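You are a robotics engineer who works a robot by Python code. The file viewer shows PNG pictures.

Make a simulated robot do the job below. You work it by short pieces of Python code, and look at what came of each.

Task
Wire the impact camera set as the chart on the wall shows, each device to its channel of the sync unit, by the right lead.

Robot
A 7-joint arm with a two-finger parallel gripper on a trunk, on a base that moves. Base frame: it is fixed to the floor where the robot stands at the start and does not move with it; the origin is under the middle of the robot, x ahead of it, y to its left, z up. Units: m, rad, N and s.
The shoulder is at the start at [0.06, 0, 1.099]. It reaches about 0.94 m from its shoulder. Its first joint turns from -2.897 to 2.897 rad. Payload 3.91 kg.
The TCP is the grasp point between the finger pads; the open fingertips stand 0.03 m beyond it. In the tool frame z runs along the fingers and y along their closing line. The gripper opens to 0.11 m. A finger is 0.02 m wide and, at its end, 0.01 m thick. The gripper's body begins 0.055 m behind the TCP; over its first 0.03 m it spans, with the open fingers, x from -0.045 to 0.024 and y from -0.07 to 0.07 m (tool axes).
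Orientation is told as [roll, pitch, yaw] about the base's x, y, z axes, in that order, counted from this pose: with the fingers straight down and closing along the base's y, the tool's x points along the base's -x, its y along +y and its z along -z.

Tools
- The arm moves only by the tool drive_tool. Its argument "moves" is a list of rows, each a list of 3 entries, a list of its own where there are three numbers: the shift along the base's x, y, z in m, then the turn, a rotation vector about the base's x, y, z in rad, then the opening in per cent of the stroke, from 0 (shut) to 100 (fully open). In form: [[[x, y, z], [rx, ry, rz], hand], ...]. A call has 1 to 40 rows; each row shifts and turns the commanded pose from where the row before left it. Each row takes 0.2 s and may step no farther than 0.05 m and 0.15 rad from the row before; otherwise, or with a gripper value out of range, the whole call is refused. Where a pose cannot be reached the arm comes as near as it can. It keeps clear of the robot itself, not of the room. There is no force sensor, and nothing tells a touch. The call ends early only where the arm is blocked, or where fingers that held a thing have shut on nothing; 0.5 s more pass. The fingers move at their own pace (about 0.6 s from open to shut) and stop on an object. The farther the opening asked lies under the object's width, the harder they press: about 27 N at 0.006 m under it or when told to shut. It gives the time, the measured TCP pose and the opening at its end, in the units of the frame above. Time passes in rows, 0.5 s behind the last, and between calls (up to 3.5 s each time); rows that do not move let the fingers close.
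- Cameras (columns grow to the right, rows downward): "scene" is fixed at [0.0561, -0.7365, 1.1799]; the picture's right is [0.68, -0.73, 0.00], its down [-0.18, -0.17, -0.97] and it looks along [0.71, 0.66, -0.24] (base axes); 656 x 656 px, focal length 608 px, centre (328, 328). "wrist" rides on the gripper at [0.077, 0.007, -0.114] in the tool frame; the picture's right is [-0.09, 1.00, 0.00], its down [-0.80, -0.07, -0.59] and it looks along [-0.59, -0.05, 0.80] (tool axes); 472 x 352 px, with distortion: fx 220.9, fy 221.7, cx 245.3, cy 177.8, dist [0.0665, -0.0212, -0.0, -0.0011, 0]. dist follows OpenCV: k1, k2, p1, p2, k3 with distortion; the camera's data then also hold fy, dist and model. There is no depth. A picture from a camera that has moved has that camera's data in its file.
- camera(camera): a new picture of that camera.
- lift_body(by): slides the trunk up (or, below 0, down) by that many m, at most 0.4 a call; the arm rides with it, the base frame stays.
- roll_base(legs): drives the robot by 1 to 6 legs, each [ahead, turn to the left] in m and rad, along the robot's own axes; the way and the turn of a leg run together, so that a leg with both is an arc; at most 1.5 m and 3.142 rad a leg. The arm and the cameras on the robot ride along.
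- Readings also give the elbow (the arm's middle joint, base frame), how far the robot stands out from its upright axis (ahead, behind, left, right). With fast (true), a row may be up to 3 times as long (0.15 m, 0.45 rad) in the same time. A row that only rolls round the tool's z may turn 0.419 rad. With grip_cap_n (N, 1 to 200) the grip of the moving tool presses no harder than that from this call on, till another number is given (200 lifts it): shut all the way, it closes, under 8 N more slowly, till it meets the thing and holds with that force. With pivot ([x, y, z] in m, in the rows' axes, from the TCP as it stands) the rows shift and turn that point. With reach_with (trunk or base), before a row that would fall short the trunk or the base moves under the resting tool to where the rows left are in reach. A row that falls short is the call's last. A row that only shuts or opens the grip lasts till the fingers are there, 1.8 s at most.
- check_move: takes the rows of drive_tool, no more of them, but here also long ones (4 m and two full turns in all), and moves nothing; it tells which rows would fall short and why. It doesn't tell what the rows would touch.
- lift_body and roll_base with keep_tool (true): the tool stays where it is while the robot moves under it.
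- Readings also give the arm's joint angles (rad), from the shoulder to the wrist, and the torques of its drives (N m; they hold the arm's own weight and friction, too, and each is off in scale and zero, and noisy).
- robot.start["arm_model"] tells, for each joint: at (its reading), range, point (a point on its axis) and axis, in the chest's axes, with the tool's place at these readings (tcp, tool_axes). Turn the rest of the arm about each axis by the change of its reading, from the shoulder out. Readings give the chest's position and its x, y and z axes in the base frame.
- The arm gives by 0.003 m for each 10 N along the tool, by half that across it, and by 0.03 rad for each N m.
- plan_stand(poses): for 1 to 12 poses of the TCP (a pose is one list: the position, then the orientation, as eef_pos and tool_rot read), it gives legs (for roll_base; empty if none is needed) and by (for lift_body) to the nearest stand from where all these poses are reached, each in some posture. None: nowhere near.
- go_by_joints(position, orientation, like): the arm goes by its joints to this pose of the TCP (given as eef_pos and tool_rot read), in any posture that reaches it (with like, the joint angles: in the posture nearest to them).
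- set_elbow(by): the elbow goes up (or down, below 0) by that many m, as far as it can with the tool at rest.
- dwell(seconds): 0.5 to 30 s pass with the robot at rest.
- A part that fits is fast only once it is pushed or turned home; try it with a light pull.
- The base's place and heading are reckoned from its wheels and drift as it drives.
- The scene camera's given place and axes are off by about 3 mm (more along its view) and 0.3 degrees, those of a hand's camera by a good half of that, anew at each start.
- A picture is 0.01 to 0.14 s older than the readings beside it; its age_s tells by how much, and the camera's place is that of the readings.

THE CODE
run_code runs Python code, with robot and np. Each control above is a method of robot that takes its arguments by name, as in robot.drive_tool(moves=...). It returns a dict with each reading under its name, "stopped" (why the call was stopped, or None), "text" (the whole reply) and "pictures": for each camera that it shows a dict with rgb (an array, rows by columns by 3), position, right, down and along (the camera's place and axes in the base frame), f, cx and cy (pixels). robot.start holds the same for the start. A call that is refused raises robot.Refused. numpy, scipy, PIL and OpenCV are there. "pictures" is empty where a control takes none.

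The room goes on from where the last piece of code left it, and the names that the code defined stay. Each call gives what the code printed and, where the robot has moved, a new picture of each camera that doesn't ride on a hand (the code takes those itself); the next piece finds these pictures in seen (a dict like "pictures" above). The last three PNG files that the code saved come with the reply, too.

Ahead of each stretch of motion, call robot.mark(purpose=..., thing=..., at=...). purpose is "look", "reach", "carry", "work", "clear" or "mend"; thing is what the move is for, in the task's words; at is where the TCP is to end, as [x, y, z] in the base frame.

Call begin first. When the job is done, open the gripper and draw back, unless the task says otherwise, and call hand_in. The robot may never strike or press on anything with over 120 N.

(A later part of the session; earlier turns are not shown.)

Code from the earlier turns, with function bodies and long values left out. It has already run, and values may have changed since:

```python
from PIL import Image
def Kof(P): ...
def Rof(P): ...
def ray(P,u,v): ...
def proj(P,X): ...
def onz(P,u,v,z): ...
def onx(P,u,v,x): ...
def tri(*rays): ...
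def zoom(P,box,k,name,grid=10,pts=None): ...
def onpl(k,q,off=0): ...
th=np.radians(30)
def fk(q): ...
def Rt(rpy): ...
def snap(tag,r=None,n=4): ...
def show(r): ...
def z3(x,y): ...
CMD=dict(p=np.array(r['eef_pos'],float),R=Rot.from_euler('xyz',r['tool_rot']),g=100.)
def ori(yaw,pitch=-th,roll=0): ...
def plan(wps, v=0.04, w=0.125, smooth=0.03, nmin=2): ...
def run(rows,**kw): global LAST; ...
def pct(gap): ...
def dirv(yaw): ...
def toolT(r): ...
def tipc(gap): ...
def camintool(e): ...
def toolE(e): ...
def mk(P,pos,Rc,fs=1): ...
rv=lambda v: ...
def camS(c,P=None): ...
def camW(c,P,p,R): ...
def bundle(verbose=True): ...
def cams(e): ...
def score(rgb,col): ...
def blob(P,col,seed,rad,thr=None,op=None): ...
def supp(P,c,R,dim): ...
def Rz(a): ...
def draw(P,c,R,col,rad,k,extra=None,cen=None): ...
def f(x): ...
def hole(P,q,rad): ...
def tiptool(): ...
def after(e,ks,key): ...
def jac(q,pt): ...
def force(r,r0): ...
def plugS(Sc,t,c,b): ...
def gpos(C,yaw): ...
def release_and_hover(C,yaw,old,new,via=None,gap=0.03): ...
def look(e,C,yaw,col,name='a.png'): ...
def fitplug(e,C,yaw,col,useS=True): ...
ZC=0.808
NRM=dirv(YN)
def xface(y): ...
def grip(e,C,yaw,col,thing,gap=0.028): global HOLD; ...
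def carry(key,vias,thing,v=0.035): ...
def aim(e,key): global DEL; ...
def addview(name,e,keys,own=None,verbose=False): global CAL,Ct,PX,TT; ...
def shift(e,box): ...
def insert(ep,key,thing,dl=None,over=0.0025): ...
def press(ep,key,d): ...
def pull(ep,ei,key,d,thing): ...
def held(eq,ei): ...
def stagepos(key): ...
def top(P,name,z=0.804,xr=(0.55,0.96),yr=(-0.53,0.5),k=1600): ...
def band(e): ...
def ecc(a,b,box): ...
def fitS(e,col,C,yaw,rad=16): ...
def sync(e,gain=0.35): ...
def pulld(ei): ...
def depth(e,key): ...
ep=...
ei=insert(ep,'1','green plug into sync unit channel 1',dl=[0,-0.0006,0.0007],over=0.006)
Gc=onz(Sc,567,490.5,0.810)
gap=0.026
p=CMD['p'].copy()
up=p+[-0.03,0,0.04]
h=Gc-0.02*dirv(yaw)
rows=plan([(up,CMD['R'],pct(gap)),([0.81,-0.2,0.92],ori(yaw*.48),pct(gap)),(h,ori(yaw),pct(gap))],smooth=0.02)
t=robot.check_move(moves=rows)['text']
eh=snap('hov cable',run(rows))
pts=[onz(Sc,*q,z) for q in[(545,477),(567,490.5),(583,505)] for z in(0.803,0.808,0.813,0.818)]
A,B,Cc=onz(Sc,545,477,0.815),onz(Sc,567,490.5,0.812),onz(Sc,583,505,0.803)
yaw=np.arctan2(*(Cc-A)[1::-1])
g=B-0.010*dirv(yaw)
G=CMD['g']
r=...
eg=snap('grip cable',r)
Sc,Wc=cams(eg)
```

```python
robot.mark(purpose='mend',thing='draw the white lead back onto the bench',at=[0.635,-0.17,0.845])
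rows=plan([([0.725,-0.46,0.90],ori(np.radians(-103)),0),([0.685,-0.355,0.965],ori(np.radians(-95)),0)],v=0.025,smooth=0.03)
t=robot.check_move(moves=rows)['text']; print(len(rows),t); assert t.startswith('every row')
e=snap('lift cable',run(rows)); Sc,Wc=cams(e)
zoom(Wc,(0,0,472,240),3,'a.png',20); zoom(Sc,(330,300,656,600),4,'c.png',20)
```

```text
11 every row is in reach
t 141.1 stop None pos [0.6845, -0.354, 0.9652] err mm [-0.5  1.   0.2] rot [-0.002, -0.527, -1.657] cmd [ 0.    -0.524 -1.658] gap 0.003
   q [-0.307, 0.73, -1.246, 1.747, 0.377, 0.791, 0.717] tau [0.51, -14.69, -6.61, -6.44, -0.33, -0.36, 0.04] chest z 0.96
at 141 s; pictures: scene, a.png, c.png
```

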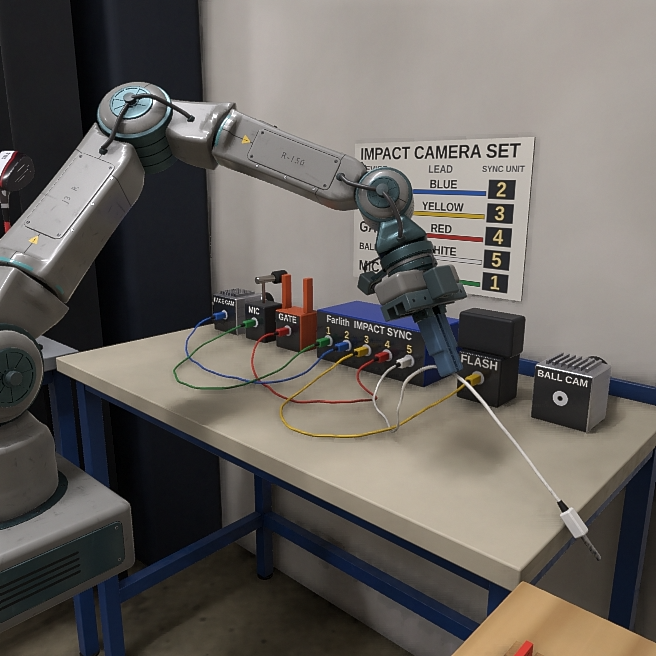

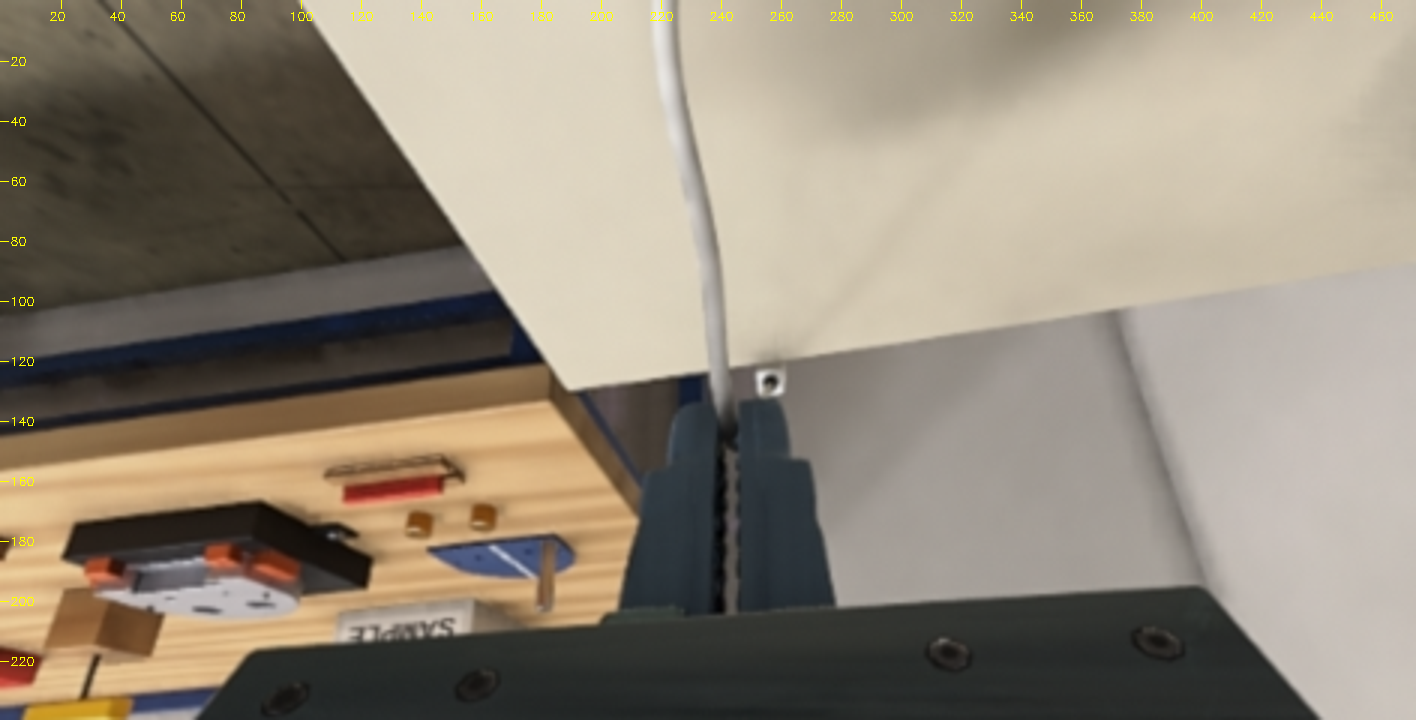

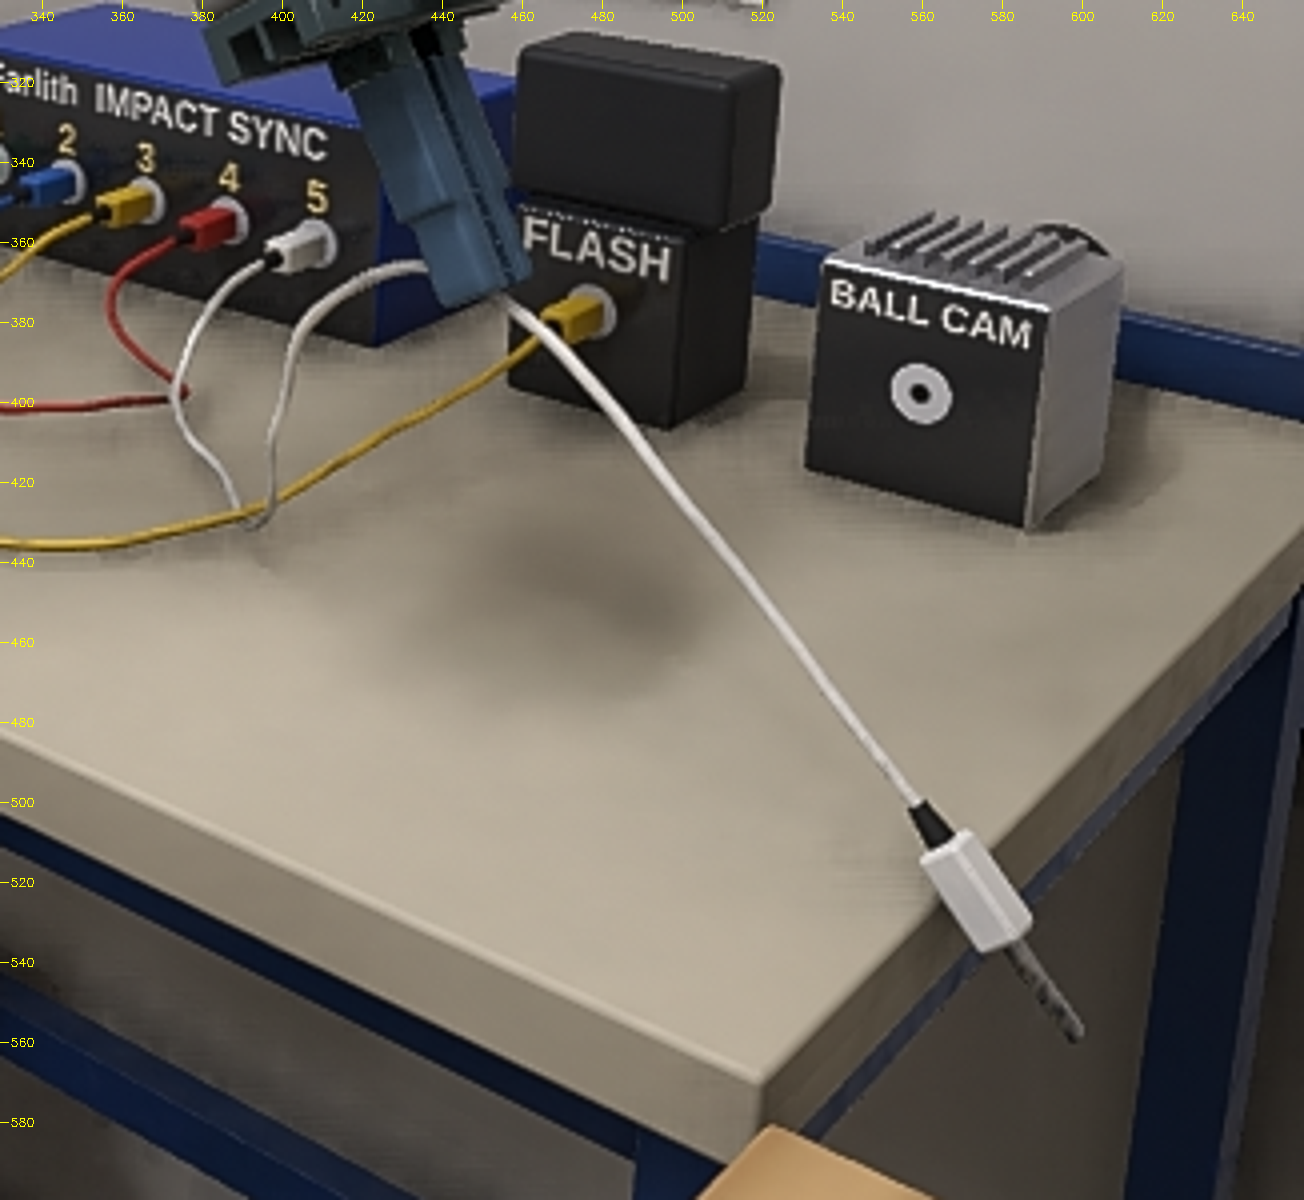

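```python
rows=plan([([0.665,-0.265,0.94],ori(np.radians(-90)),0),([0.64,-0.165,0.853],ori(np.radians(-85)),0)],v=0.025,smooth=0.04)
t=robot.check_move(moves=rows)['text']; print(len(rows),t); assert t.startswith('every row')
e=snap('lay cable',run(rows)); Sc,Wc=cams(e)
zoom(Wc,(0,0,472,240),3,'a.png',20); zoom(Sc,(230,280,560,520),5,'c.png',20); top(Sc,'b.png')
```

```text
12 every row is in reach
t 144.1 stop None pos [0.6394, -0.1633, 0.8524] err mm [-0.6  1.7 -0.6] rot [-0.005, -0.528, -1.486] cmd [-0.    -0.524 -1.484] gap 0.003
   q [-0.846, 0.71, -1.255, 2.278, 0.417, 0.436, 0.869] tau [-0.27, -12.41, -5.59, -4.35, -0.11, -0.4, 0.01] chest z 0.96
at 144 s; pictures: scene, a.png, c.png, b.png
```

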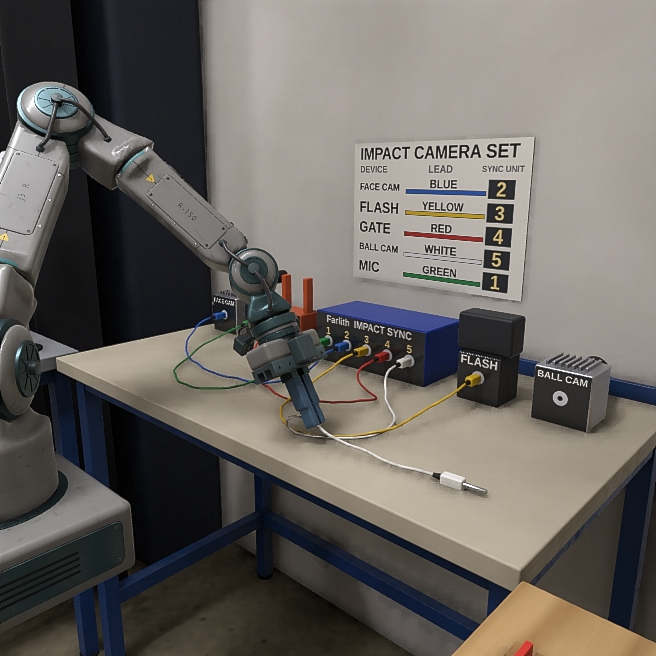

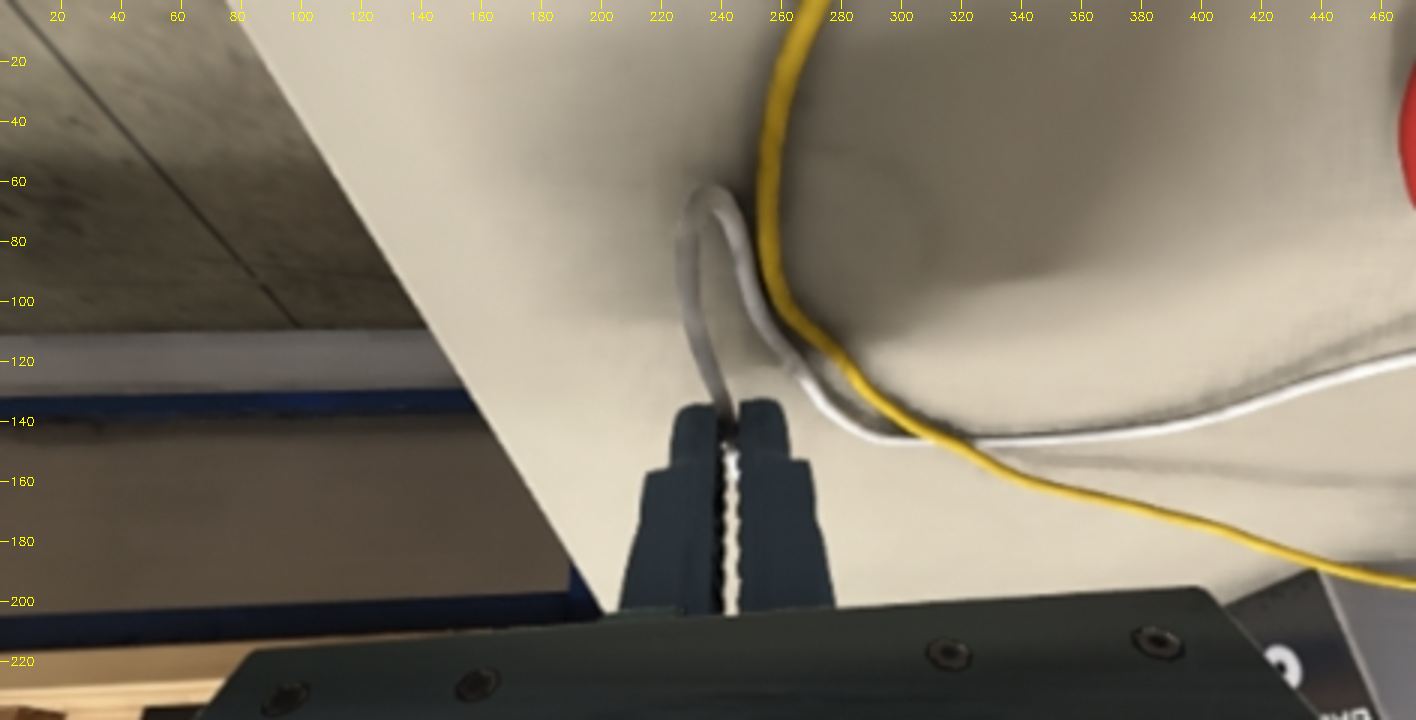

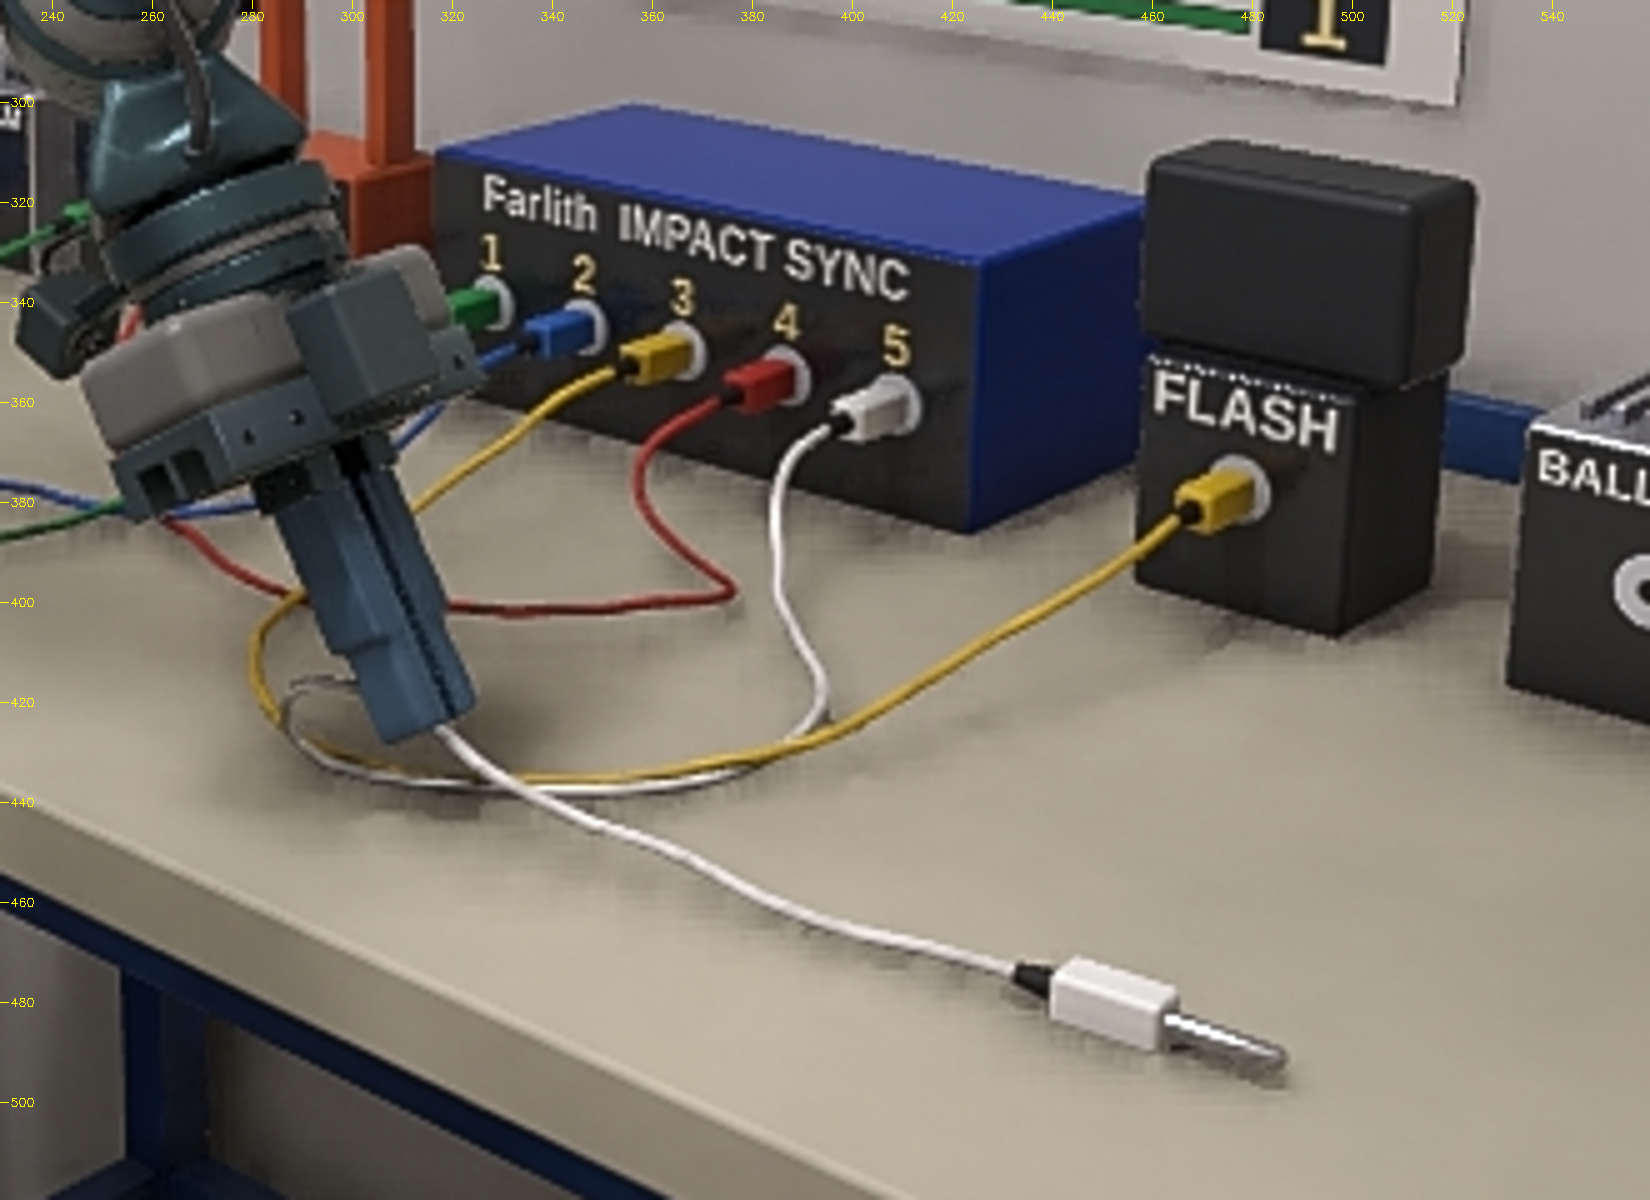

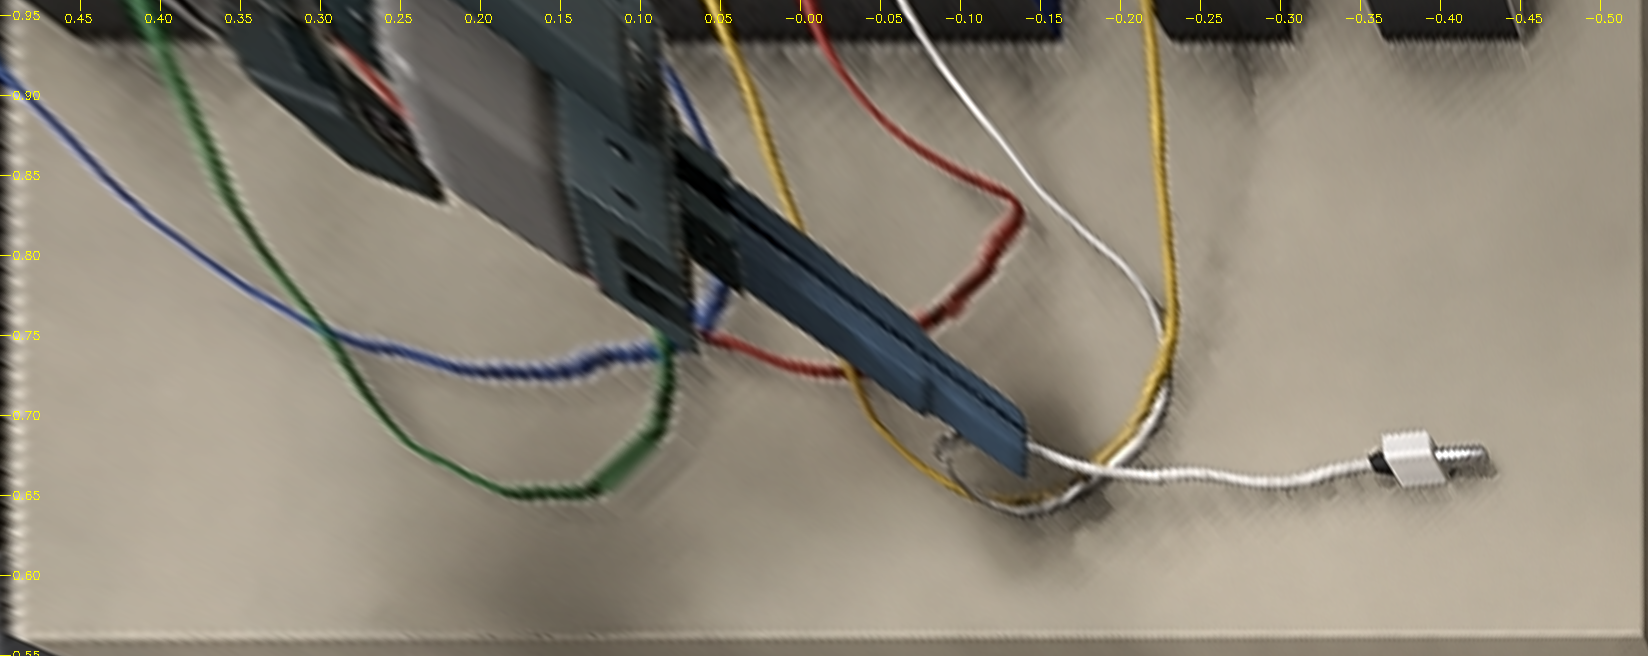

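```python
robot.mark(purpose='mend',thing='lay the white lead down away from the edge',at=[0.705,-0.175,0.852])
rows=plan([([0.675,-0.168,0.862],ori(np.radians(-86)),0),([0.705,-0.175,0.852],ori(np.radians(-88)),0)],v=0.02,smooth=0.02)
rows+=[[[0,0,0],[0,0,0],pct(0.026)],[[0,0,0],[0,0,0],pct(0.026)]]
e=snap('release cable',run(rows)); Sc,Wc=cams(e)
zoom(Wc,(0,0,472,240),3,'a.png',20); zoom(Sc,(230,280,560,520),5,'c.png',20); top(Sc,'b.png')
```

```text
t 146.3 stop None pos [0.7039, -0.1734, 0.853] err mm [-1.1  1.6  1. ] rot [-0.004, -0.525, -1.536] cmd [ 0.    -0.524 -1.536] gap 0.0263
   q [-0.717, 0.82, -1.182, 2.046, 0.447, 0.583, 0.927] tau [0.26, -15.12, -6.66, -4.56, -0.31, -0.34, -0.02] chest z 0.96
at 146 s; pictures: scene, a.png, c.png, b.png
```

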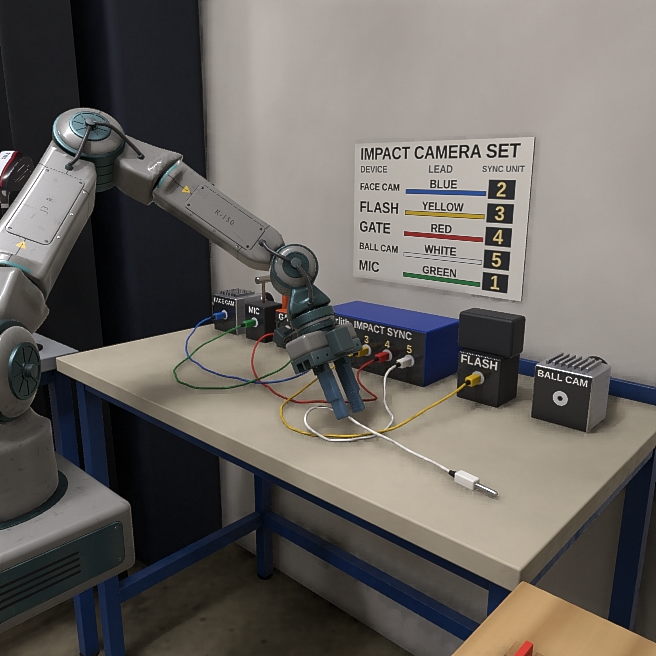

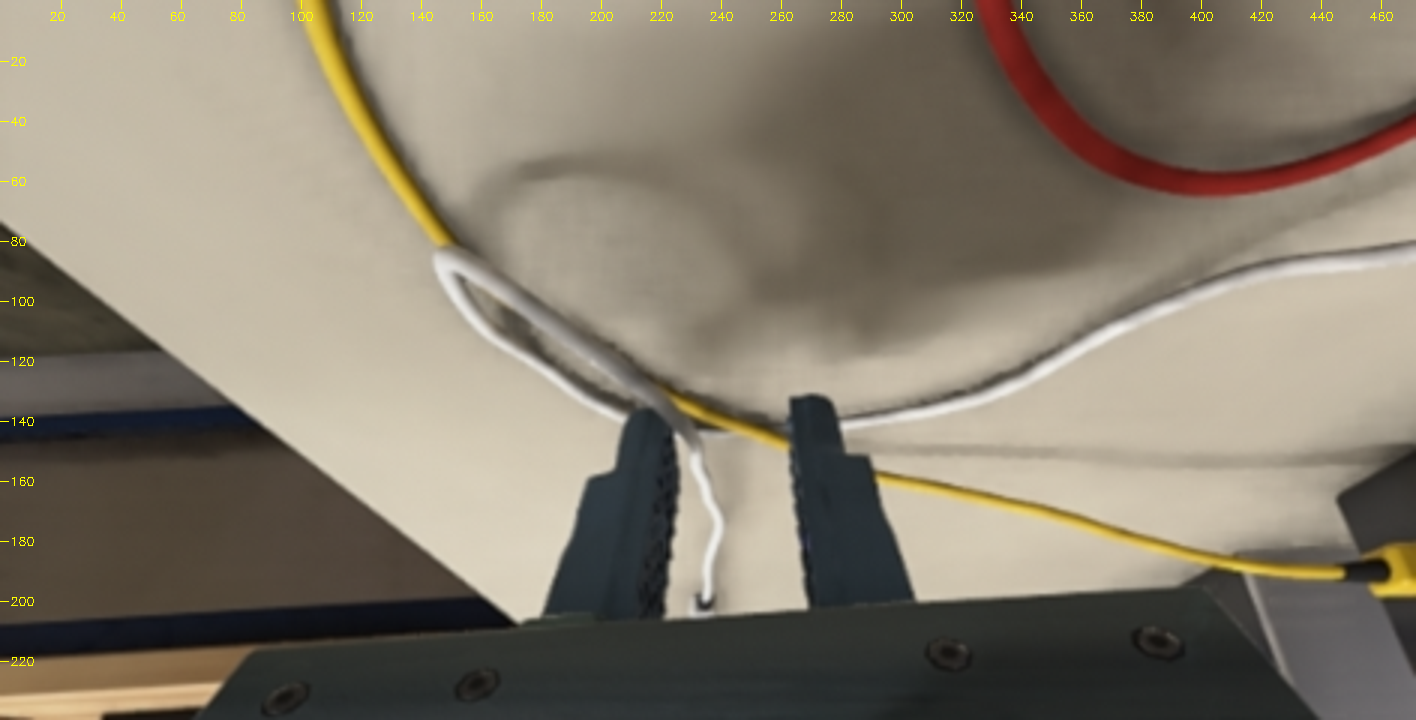

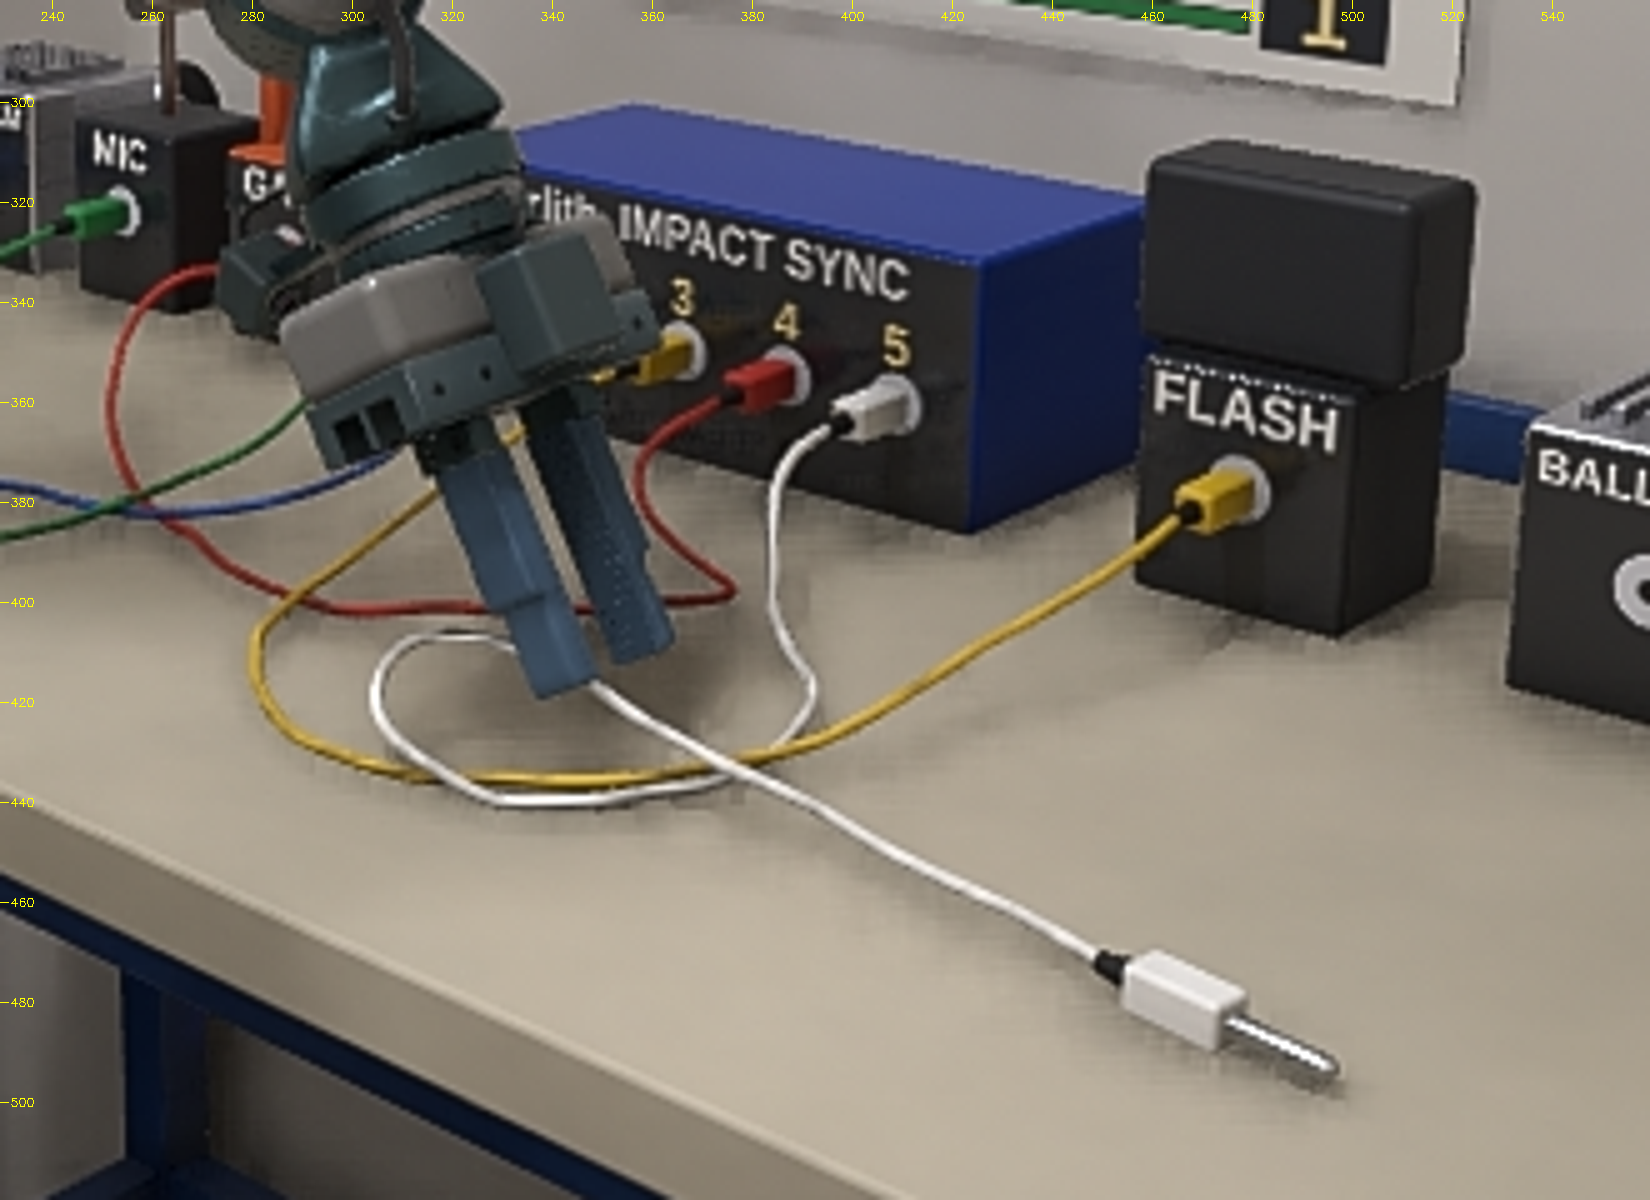

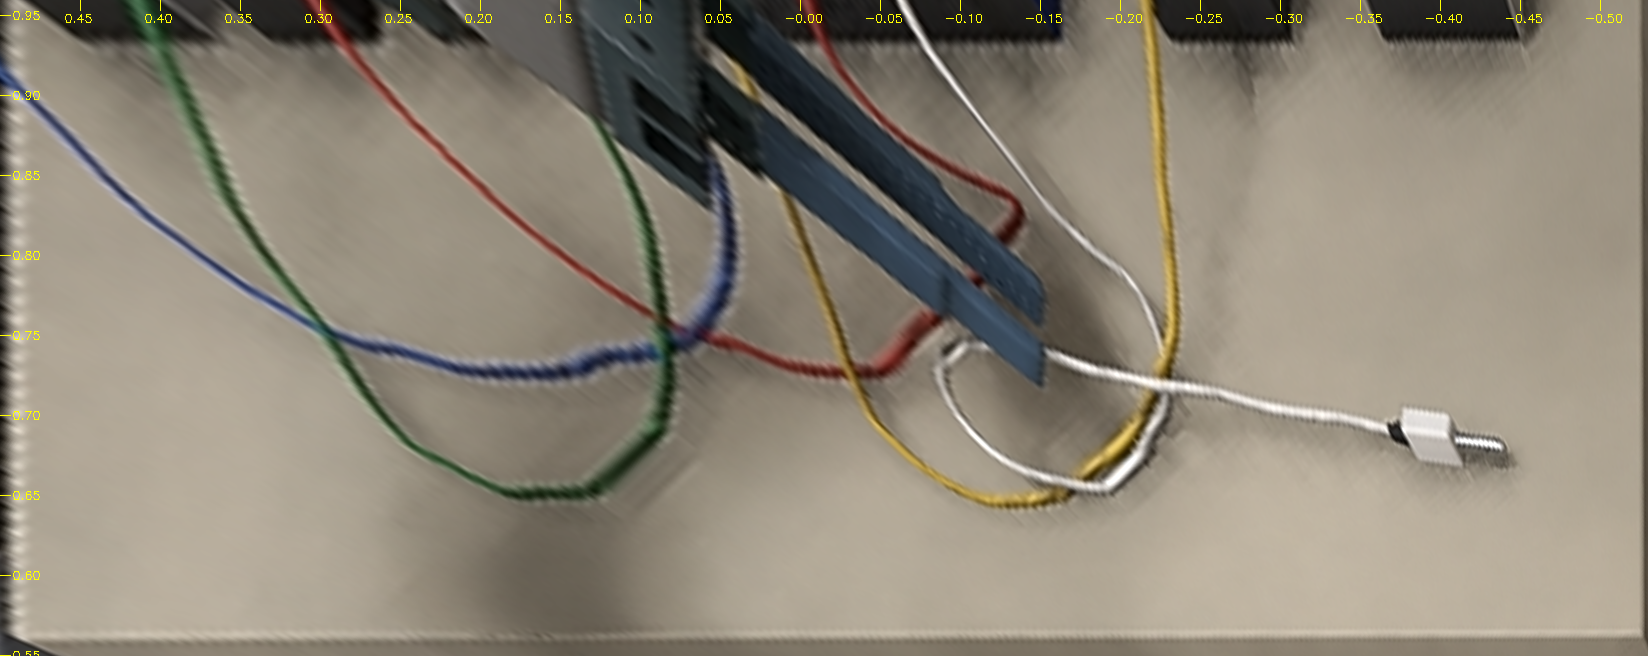

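```python
C,yaw=plugS(Sc,(497.5,494.3),(466.5,479.5),(448.7,471.3))
g=gpos(C,yaw); h=g-0.012*dirv(yaw)+[0,0,0.04]; G=CMD['g']
robot.mark(purpose='reach',thing='white lead, right plug',at=g.tolist())
rows=plan([(CMD['p']+[0,-0.02,0.042],ori(np.radians(-89)),G),(h,ori(yaw),G)],v=0.035,smooth=0.025)
eh=snap('hov wR',run(rows,grip_cap_n=200))
look(eh,C,yaw,'w'); zoom(eh['W'],(0,0,472,240),3,'b.png',20)
```

```text
plug [ 0.6801 -0.3997  0.808 ] -97.8
t 148.5 stop None pos [0.6841, -0.3753, 0.8768] err mm [0.7 0.2 1.6] rot [-0.008, -0.523, -1.703] cmd [ 0.    -0.524 -1.707] gap 0.026
   q [-0.176, 0.848, -1.094, 1.78, 0.464, 0.641, 0.731] tau [-0.27, -17.57, -7.09, -5.07, -0.31, -0.44, -0.01] chest z 0.9604
at 149 s; pictures: scene, a.png, b.png
```

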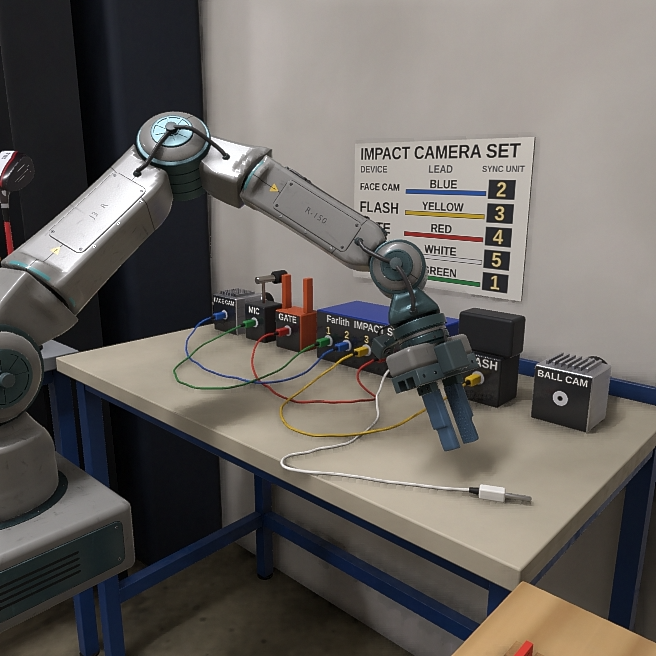

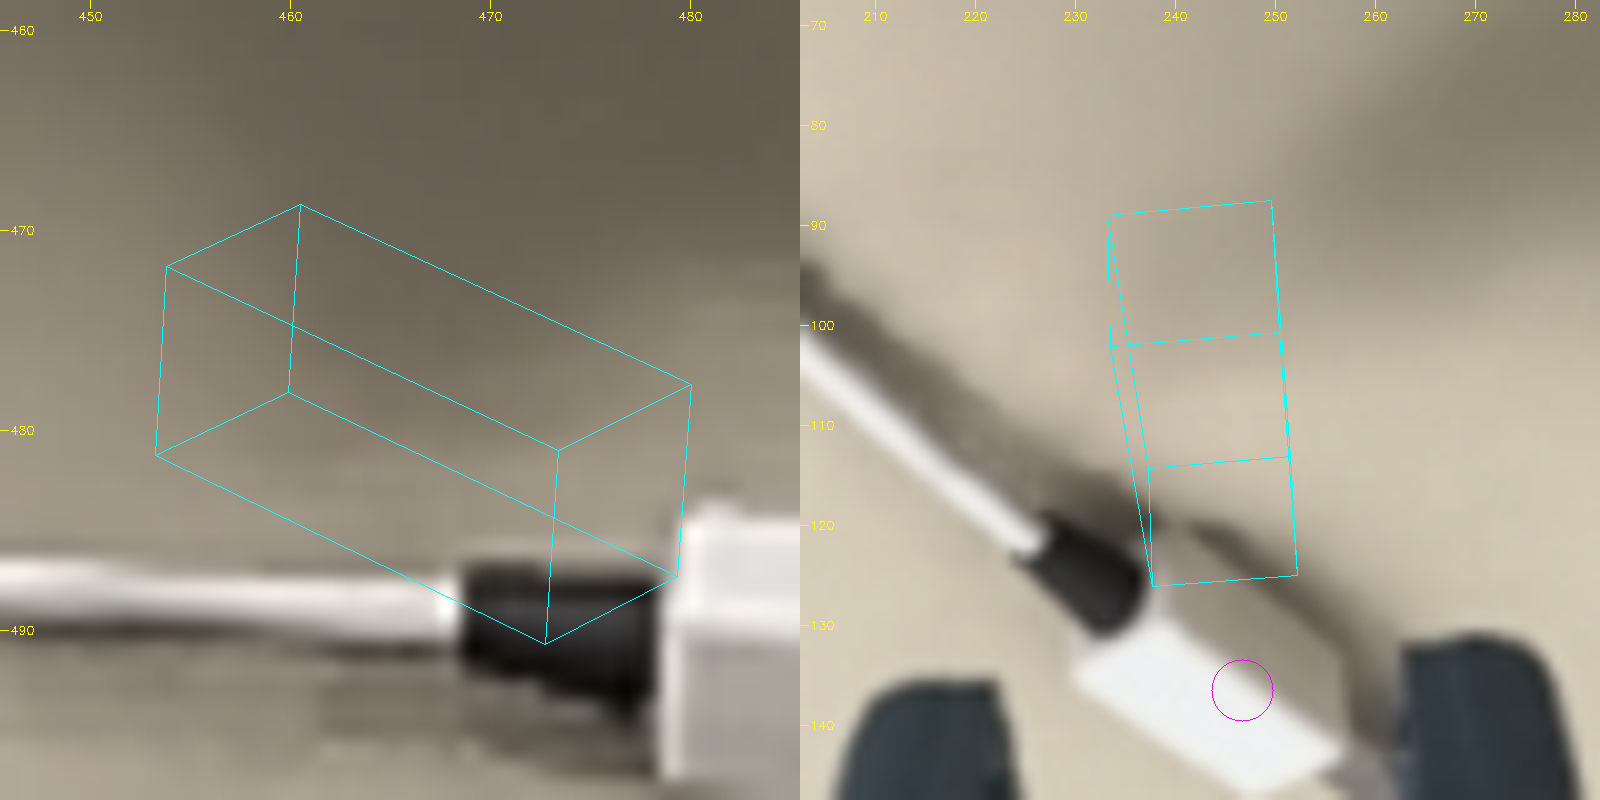

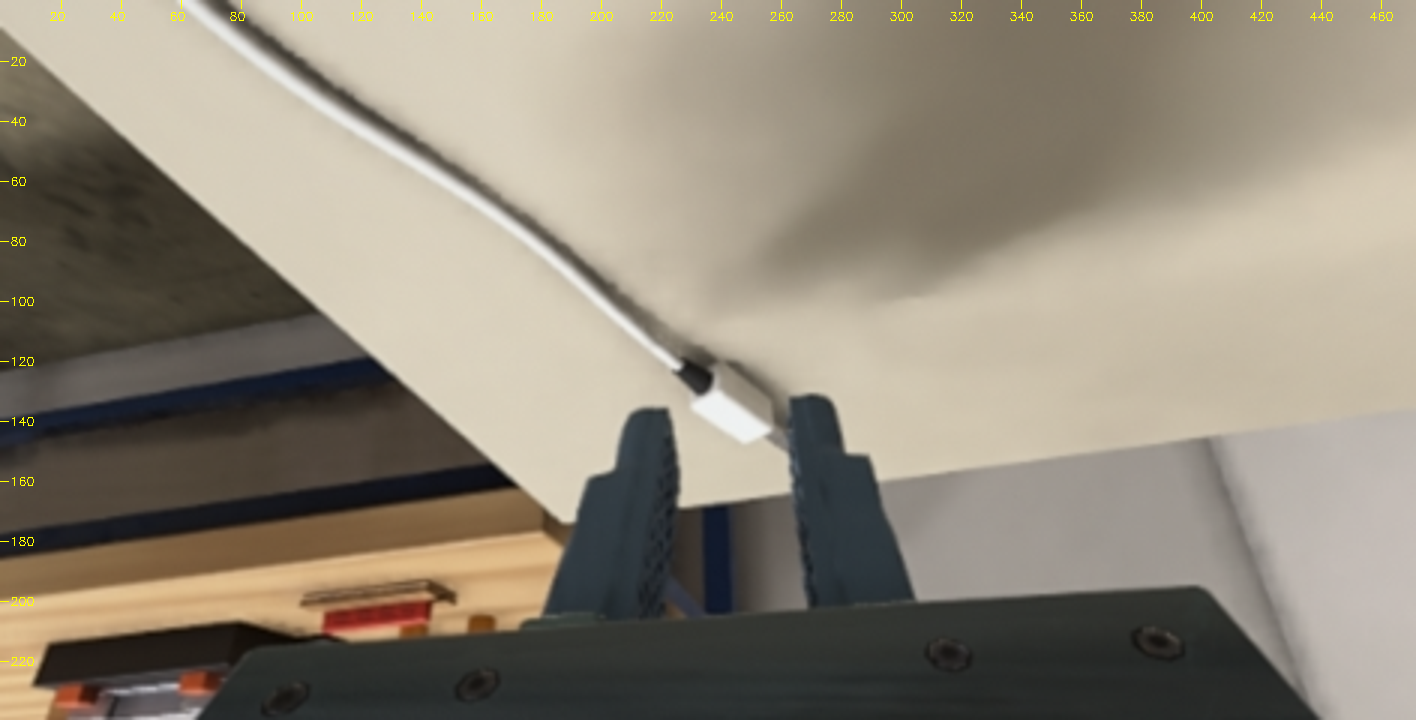

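```python
e2_=snap('hov wR2',eh['r']); Sc,Wc=cams(e2_)
print('change',np.abs(e2_['S']['rgb'][440:520,270:550].astype(int)-eh['S']['rgb'][440:520,270:550]).max())
C,yaw=plugS(Sc,(531.5,499.5),(491.5,492.7),(468.5,489))
Image.fromarray(np.hstack([draw(Sc,C,Rz(yaw),'w',45,9),draw(Wc,C,Rz(yaw),'w',27,15)])).save('a.png'); top(Sc,'b.png',xr=(0.5,0.96))
```

```text
change 3
plug [ 0.672 -0.438  0.808] -66.6
at 149 s; pictures: a.png, b.png
```

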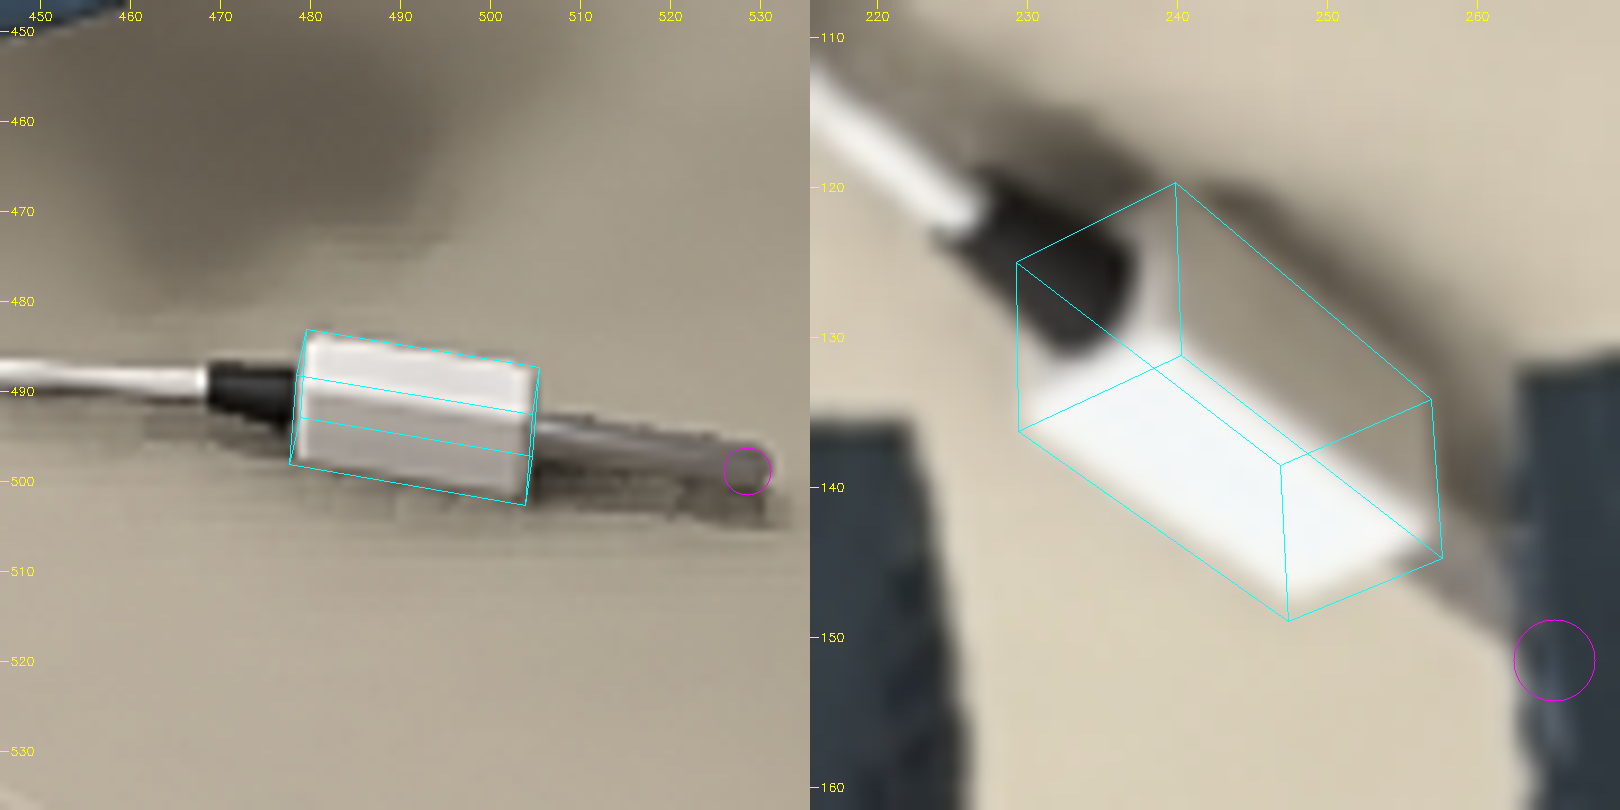

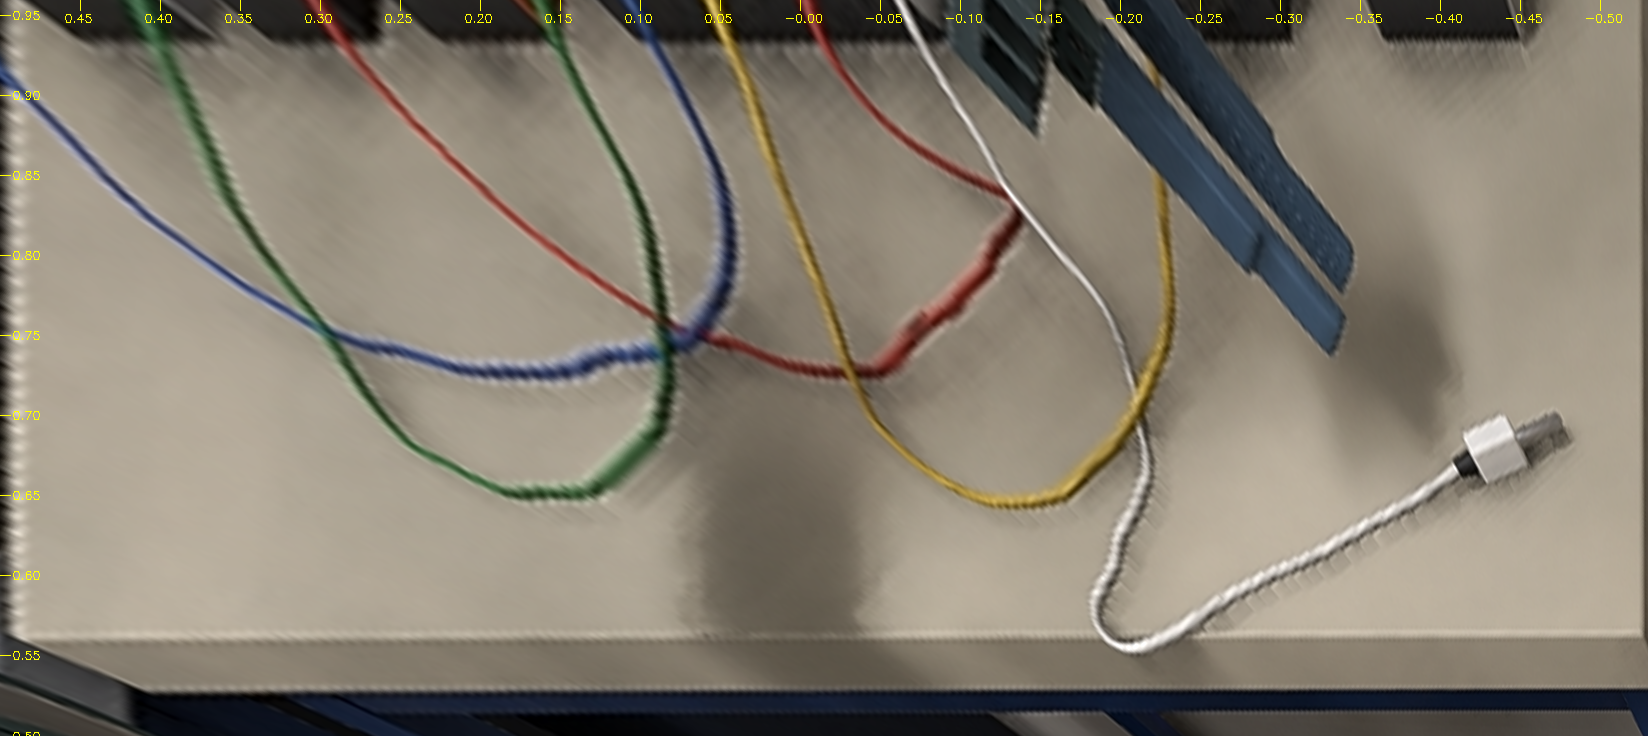

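```python
C=np.array([0.6721,-0.4376,ZC]); yaw=np.radians(-66); ZG=0.8348
sync(eh); g=gpos(C,yaw); G=CMD['g']
robot.mark(purpose='reach',thing='white lead, right plug',at=g.tolist())
r=run(plan([(g-0.003*dirv(yaw)+[0,0,0.026],ori(yaw),G),(g,ori(yaw),G)],v=0.02,smooth=0.012)+[[[0,0,0],[0,0,0],0]])
eg=snap('grip wR',r); p,R=toolE(eg); c=R.T@(C-p); print(c); c[1]=0; HOLD=dict(c=c,R=Rt([0,-th,0]).T,col='w',e=eg); look(eg,C,yaw,'w','g.png')
assert 0.0115<r['finger_gap']<0.0142
p=CMD['p']
ep=carry('ball',[(p+[0.01,0.003,0.042],-60),([0.775,-0.408,0.888],-22)],'white lead to the ball cam',v=0.03)
```

```text
t 151.0 stop None pos [0.6679, -0.4254, 0.8347] err mm [ 0.9  0.8 -0.1] rot [-0.007, -0.523, -1.154] cmd [-0.    -0.524 -1.152] gap 0.0129
   q [0.311, 0.646, -0.567, 1.88, 0.456, 0.234, 0.035] tau [0.88, -18.01, -3.32, -5.28, -0.03, -0.47, -0.04] chest z 0.9604
[ 0.0025 -0.0011  0.0298]
13 every row is in reach
t 154.1 stop None pos [0.868, -0.4061, 0.873] err mm [0.8 0.1 0.8] rot [-0.003, -0.527, 0.003] cmd [-0.    -0.524  0.004] gap 0.0128
   q [0.744, 0.866, 0.108, 1.187, 0.38, 0.71, -0.937] tau [0.69, -24.64, 0.79, -8.07, 0.35, -0.32, -0.04] chest z 0.9596
dist 0.0122 pred px [248.7073 174.4036] hole px [247.9319 174.9689] axis px [248.3707 175.0526] tip px [247.2632 168.1201]
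corr by picture [-0.0014 -0.4161 -0.1187] by model [-0.0014  0.3561 -0.652 ]
at 154 s; pictures: scene, g.png, a.png, b.png
```

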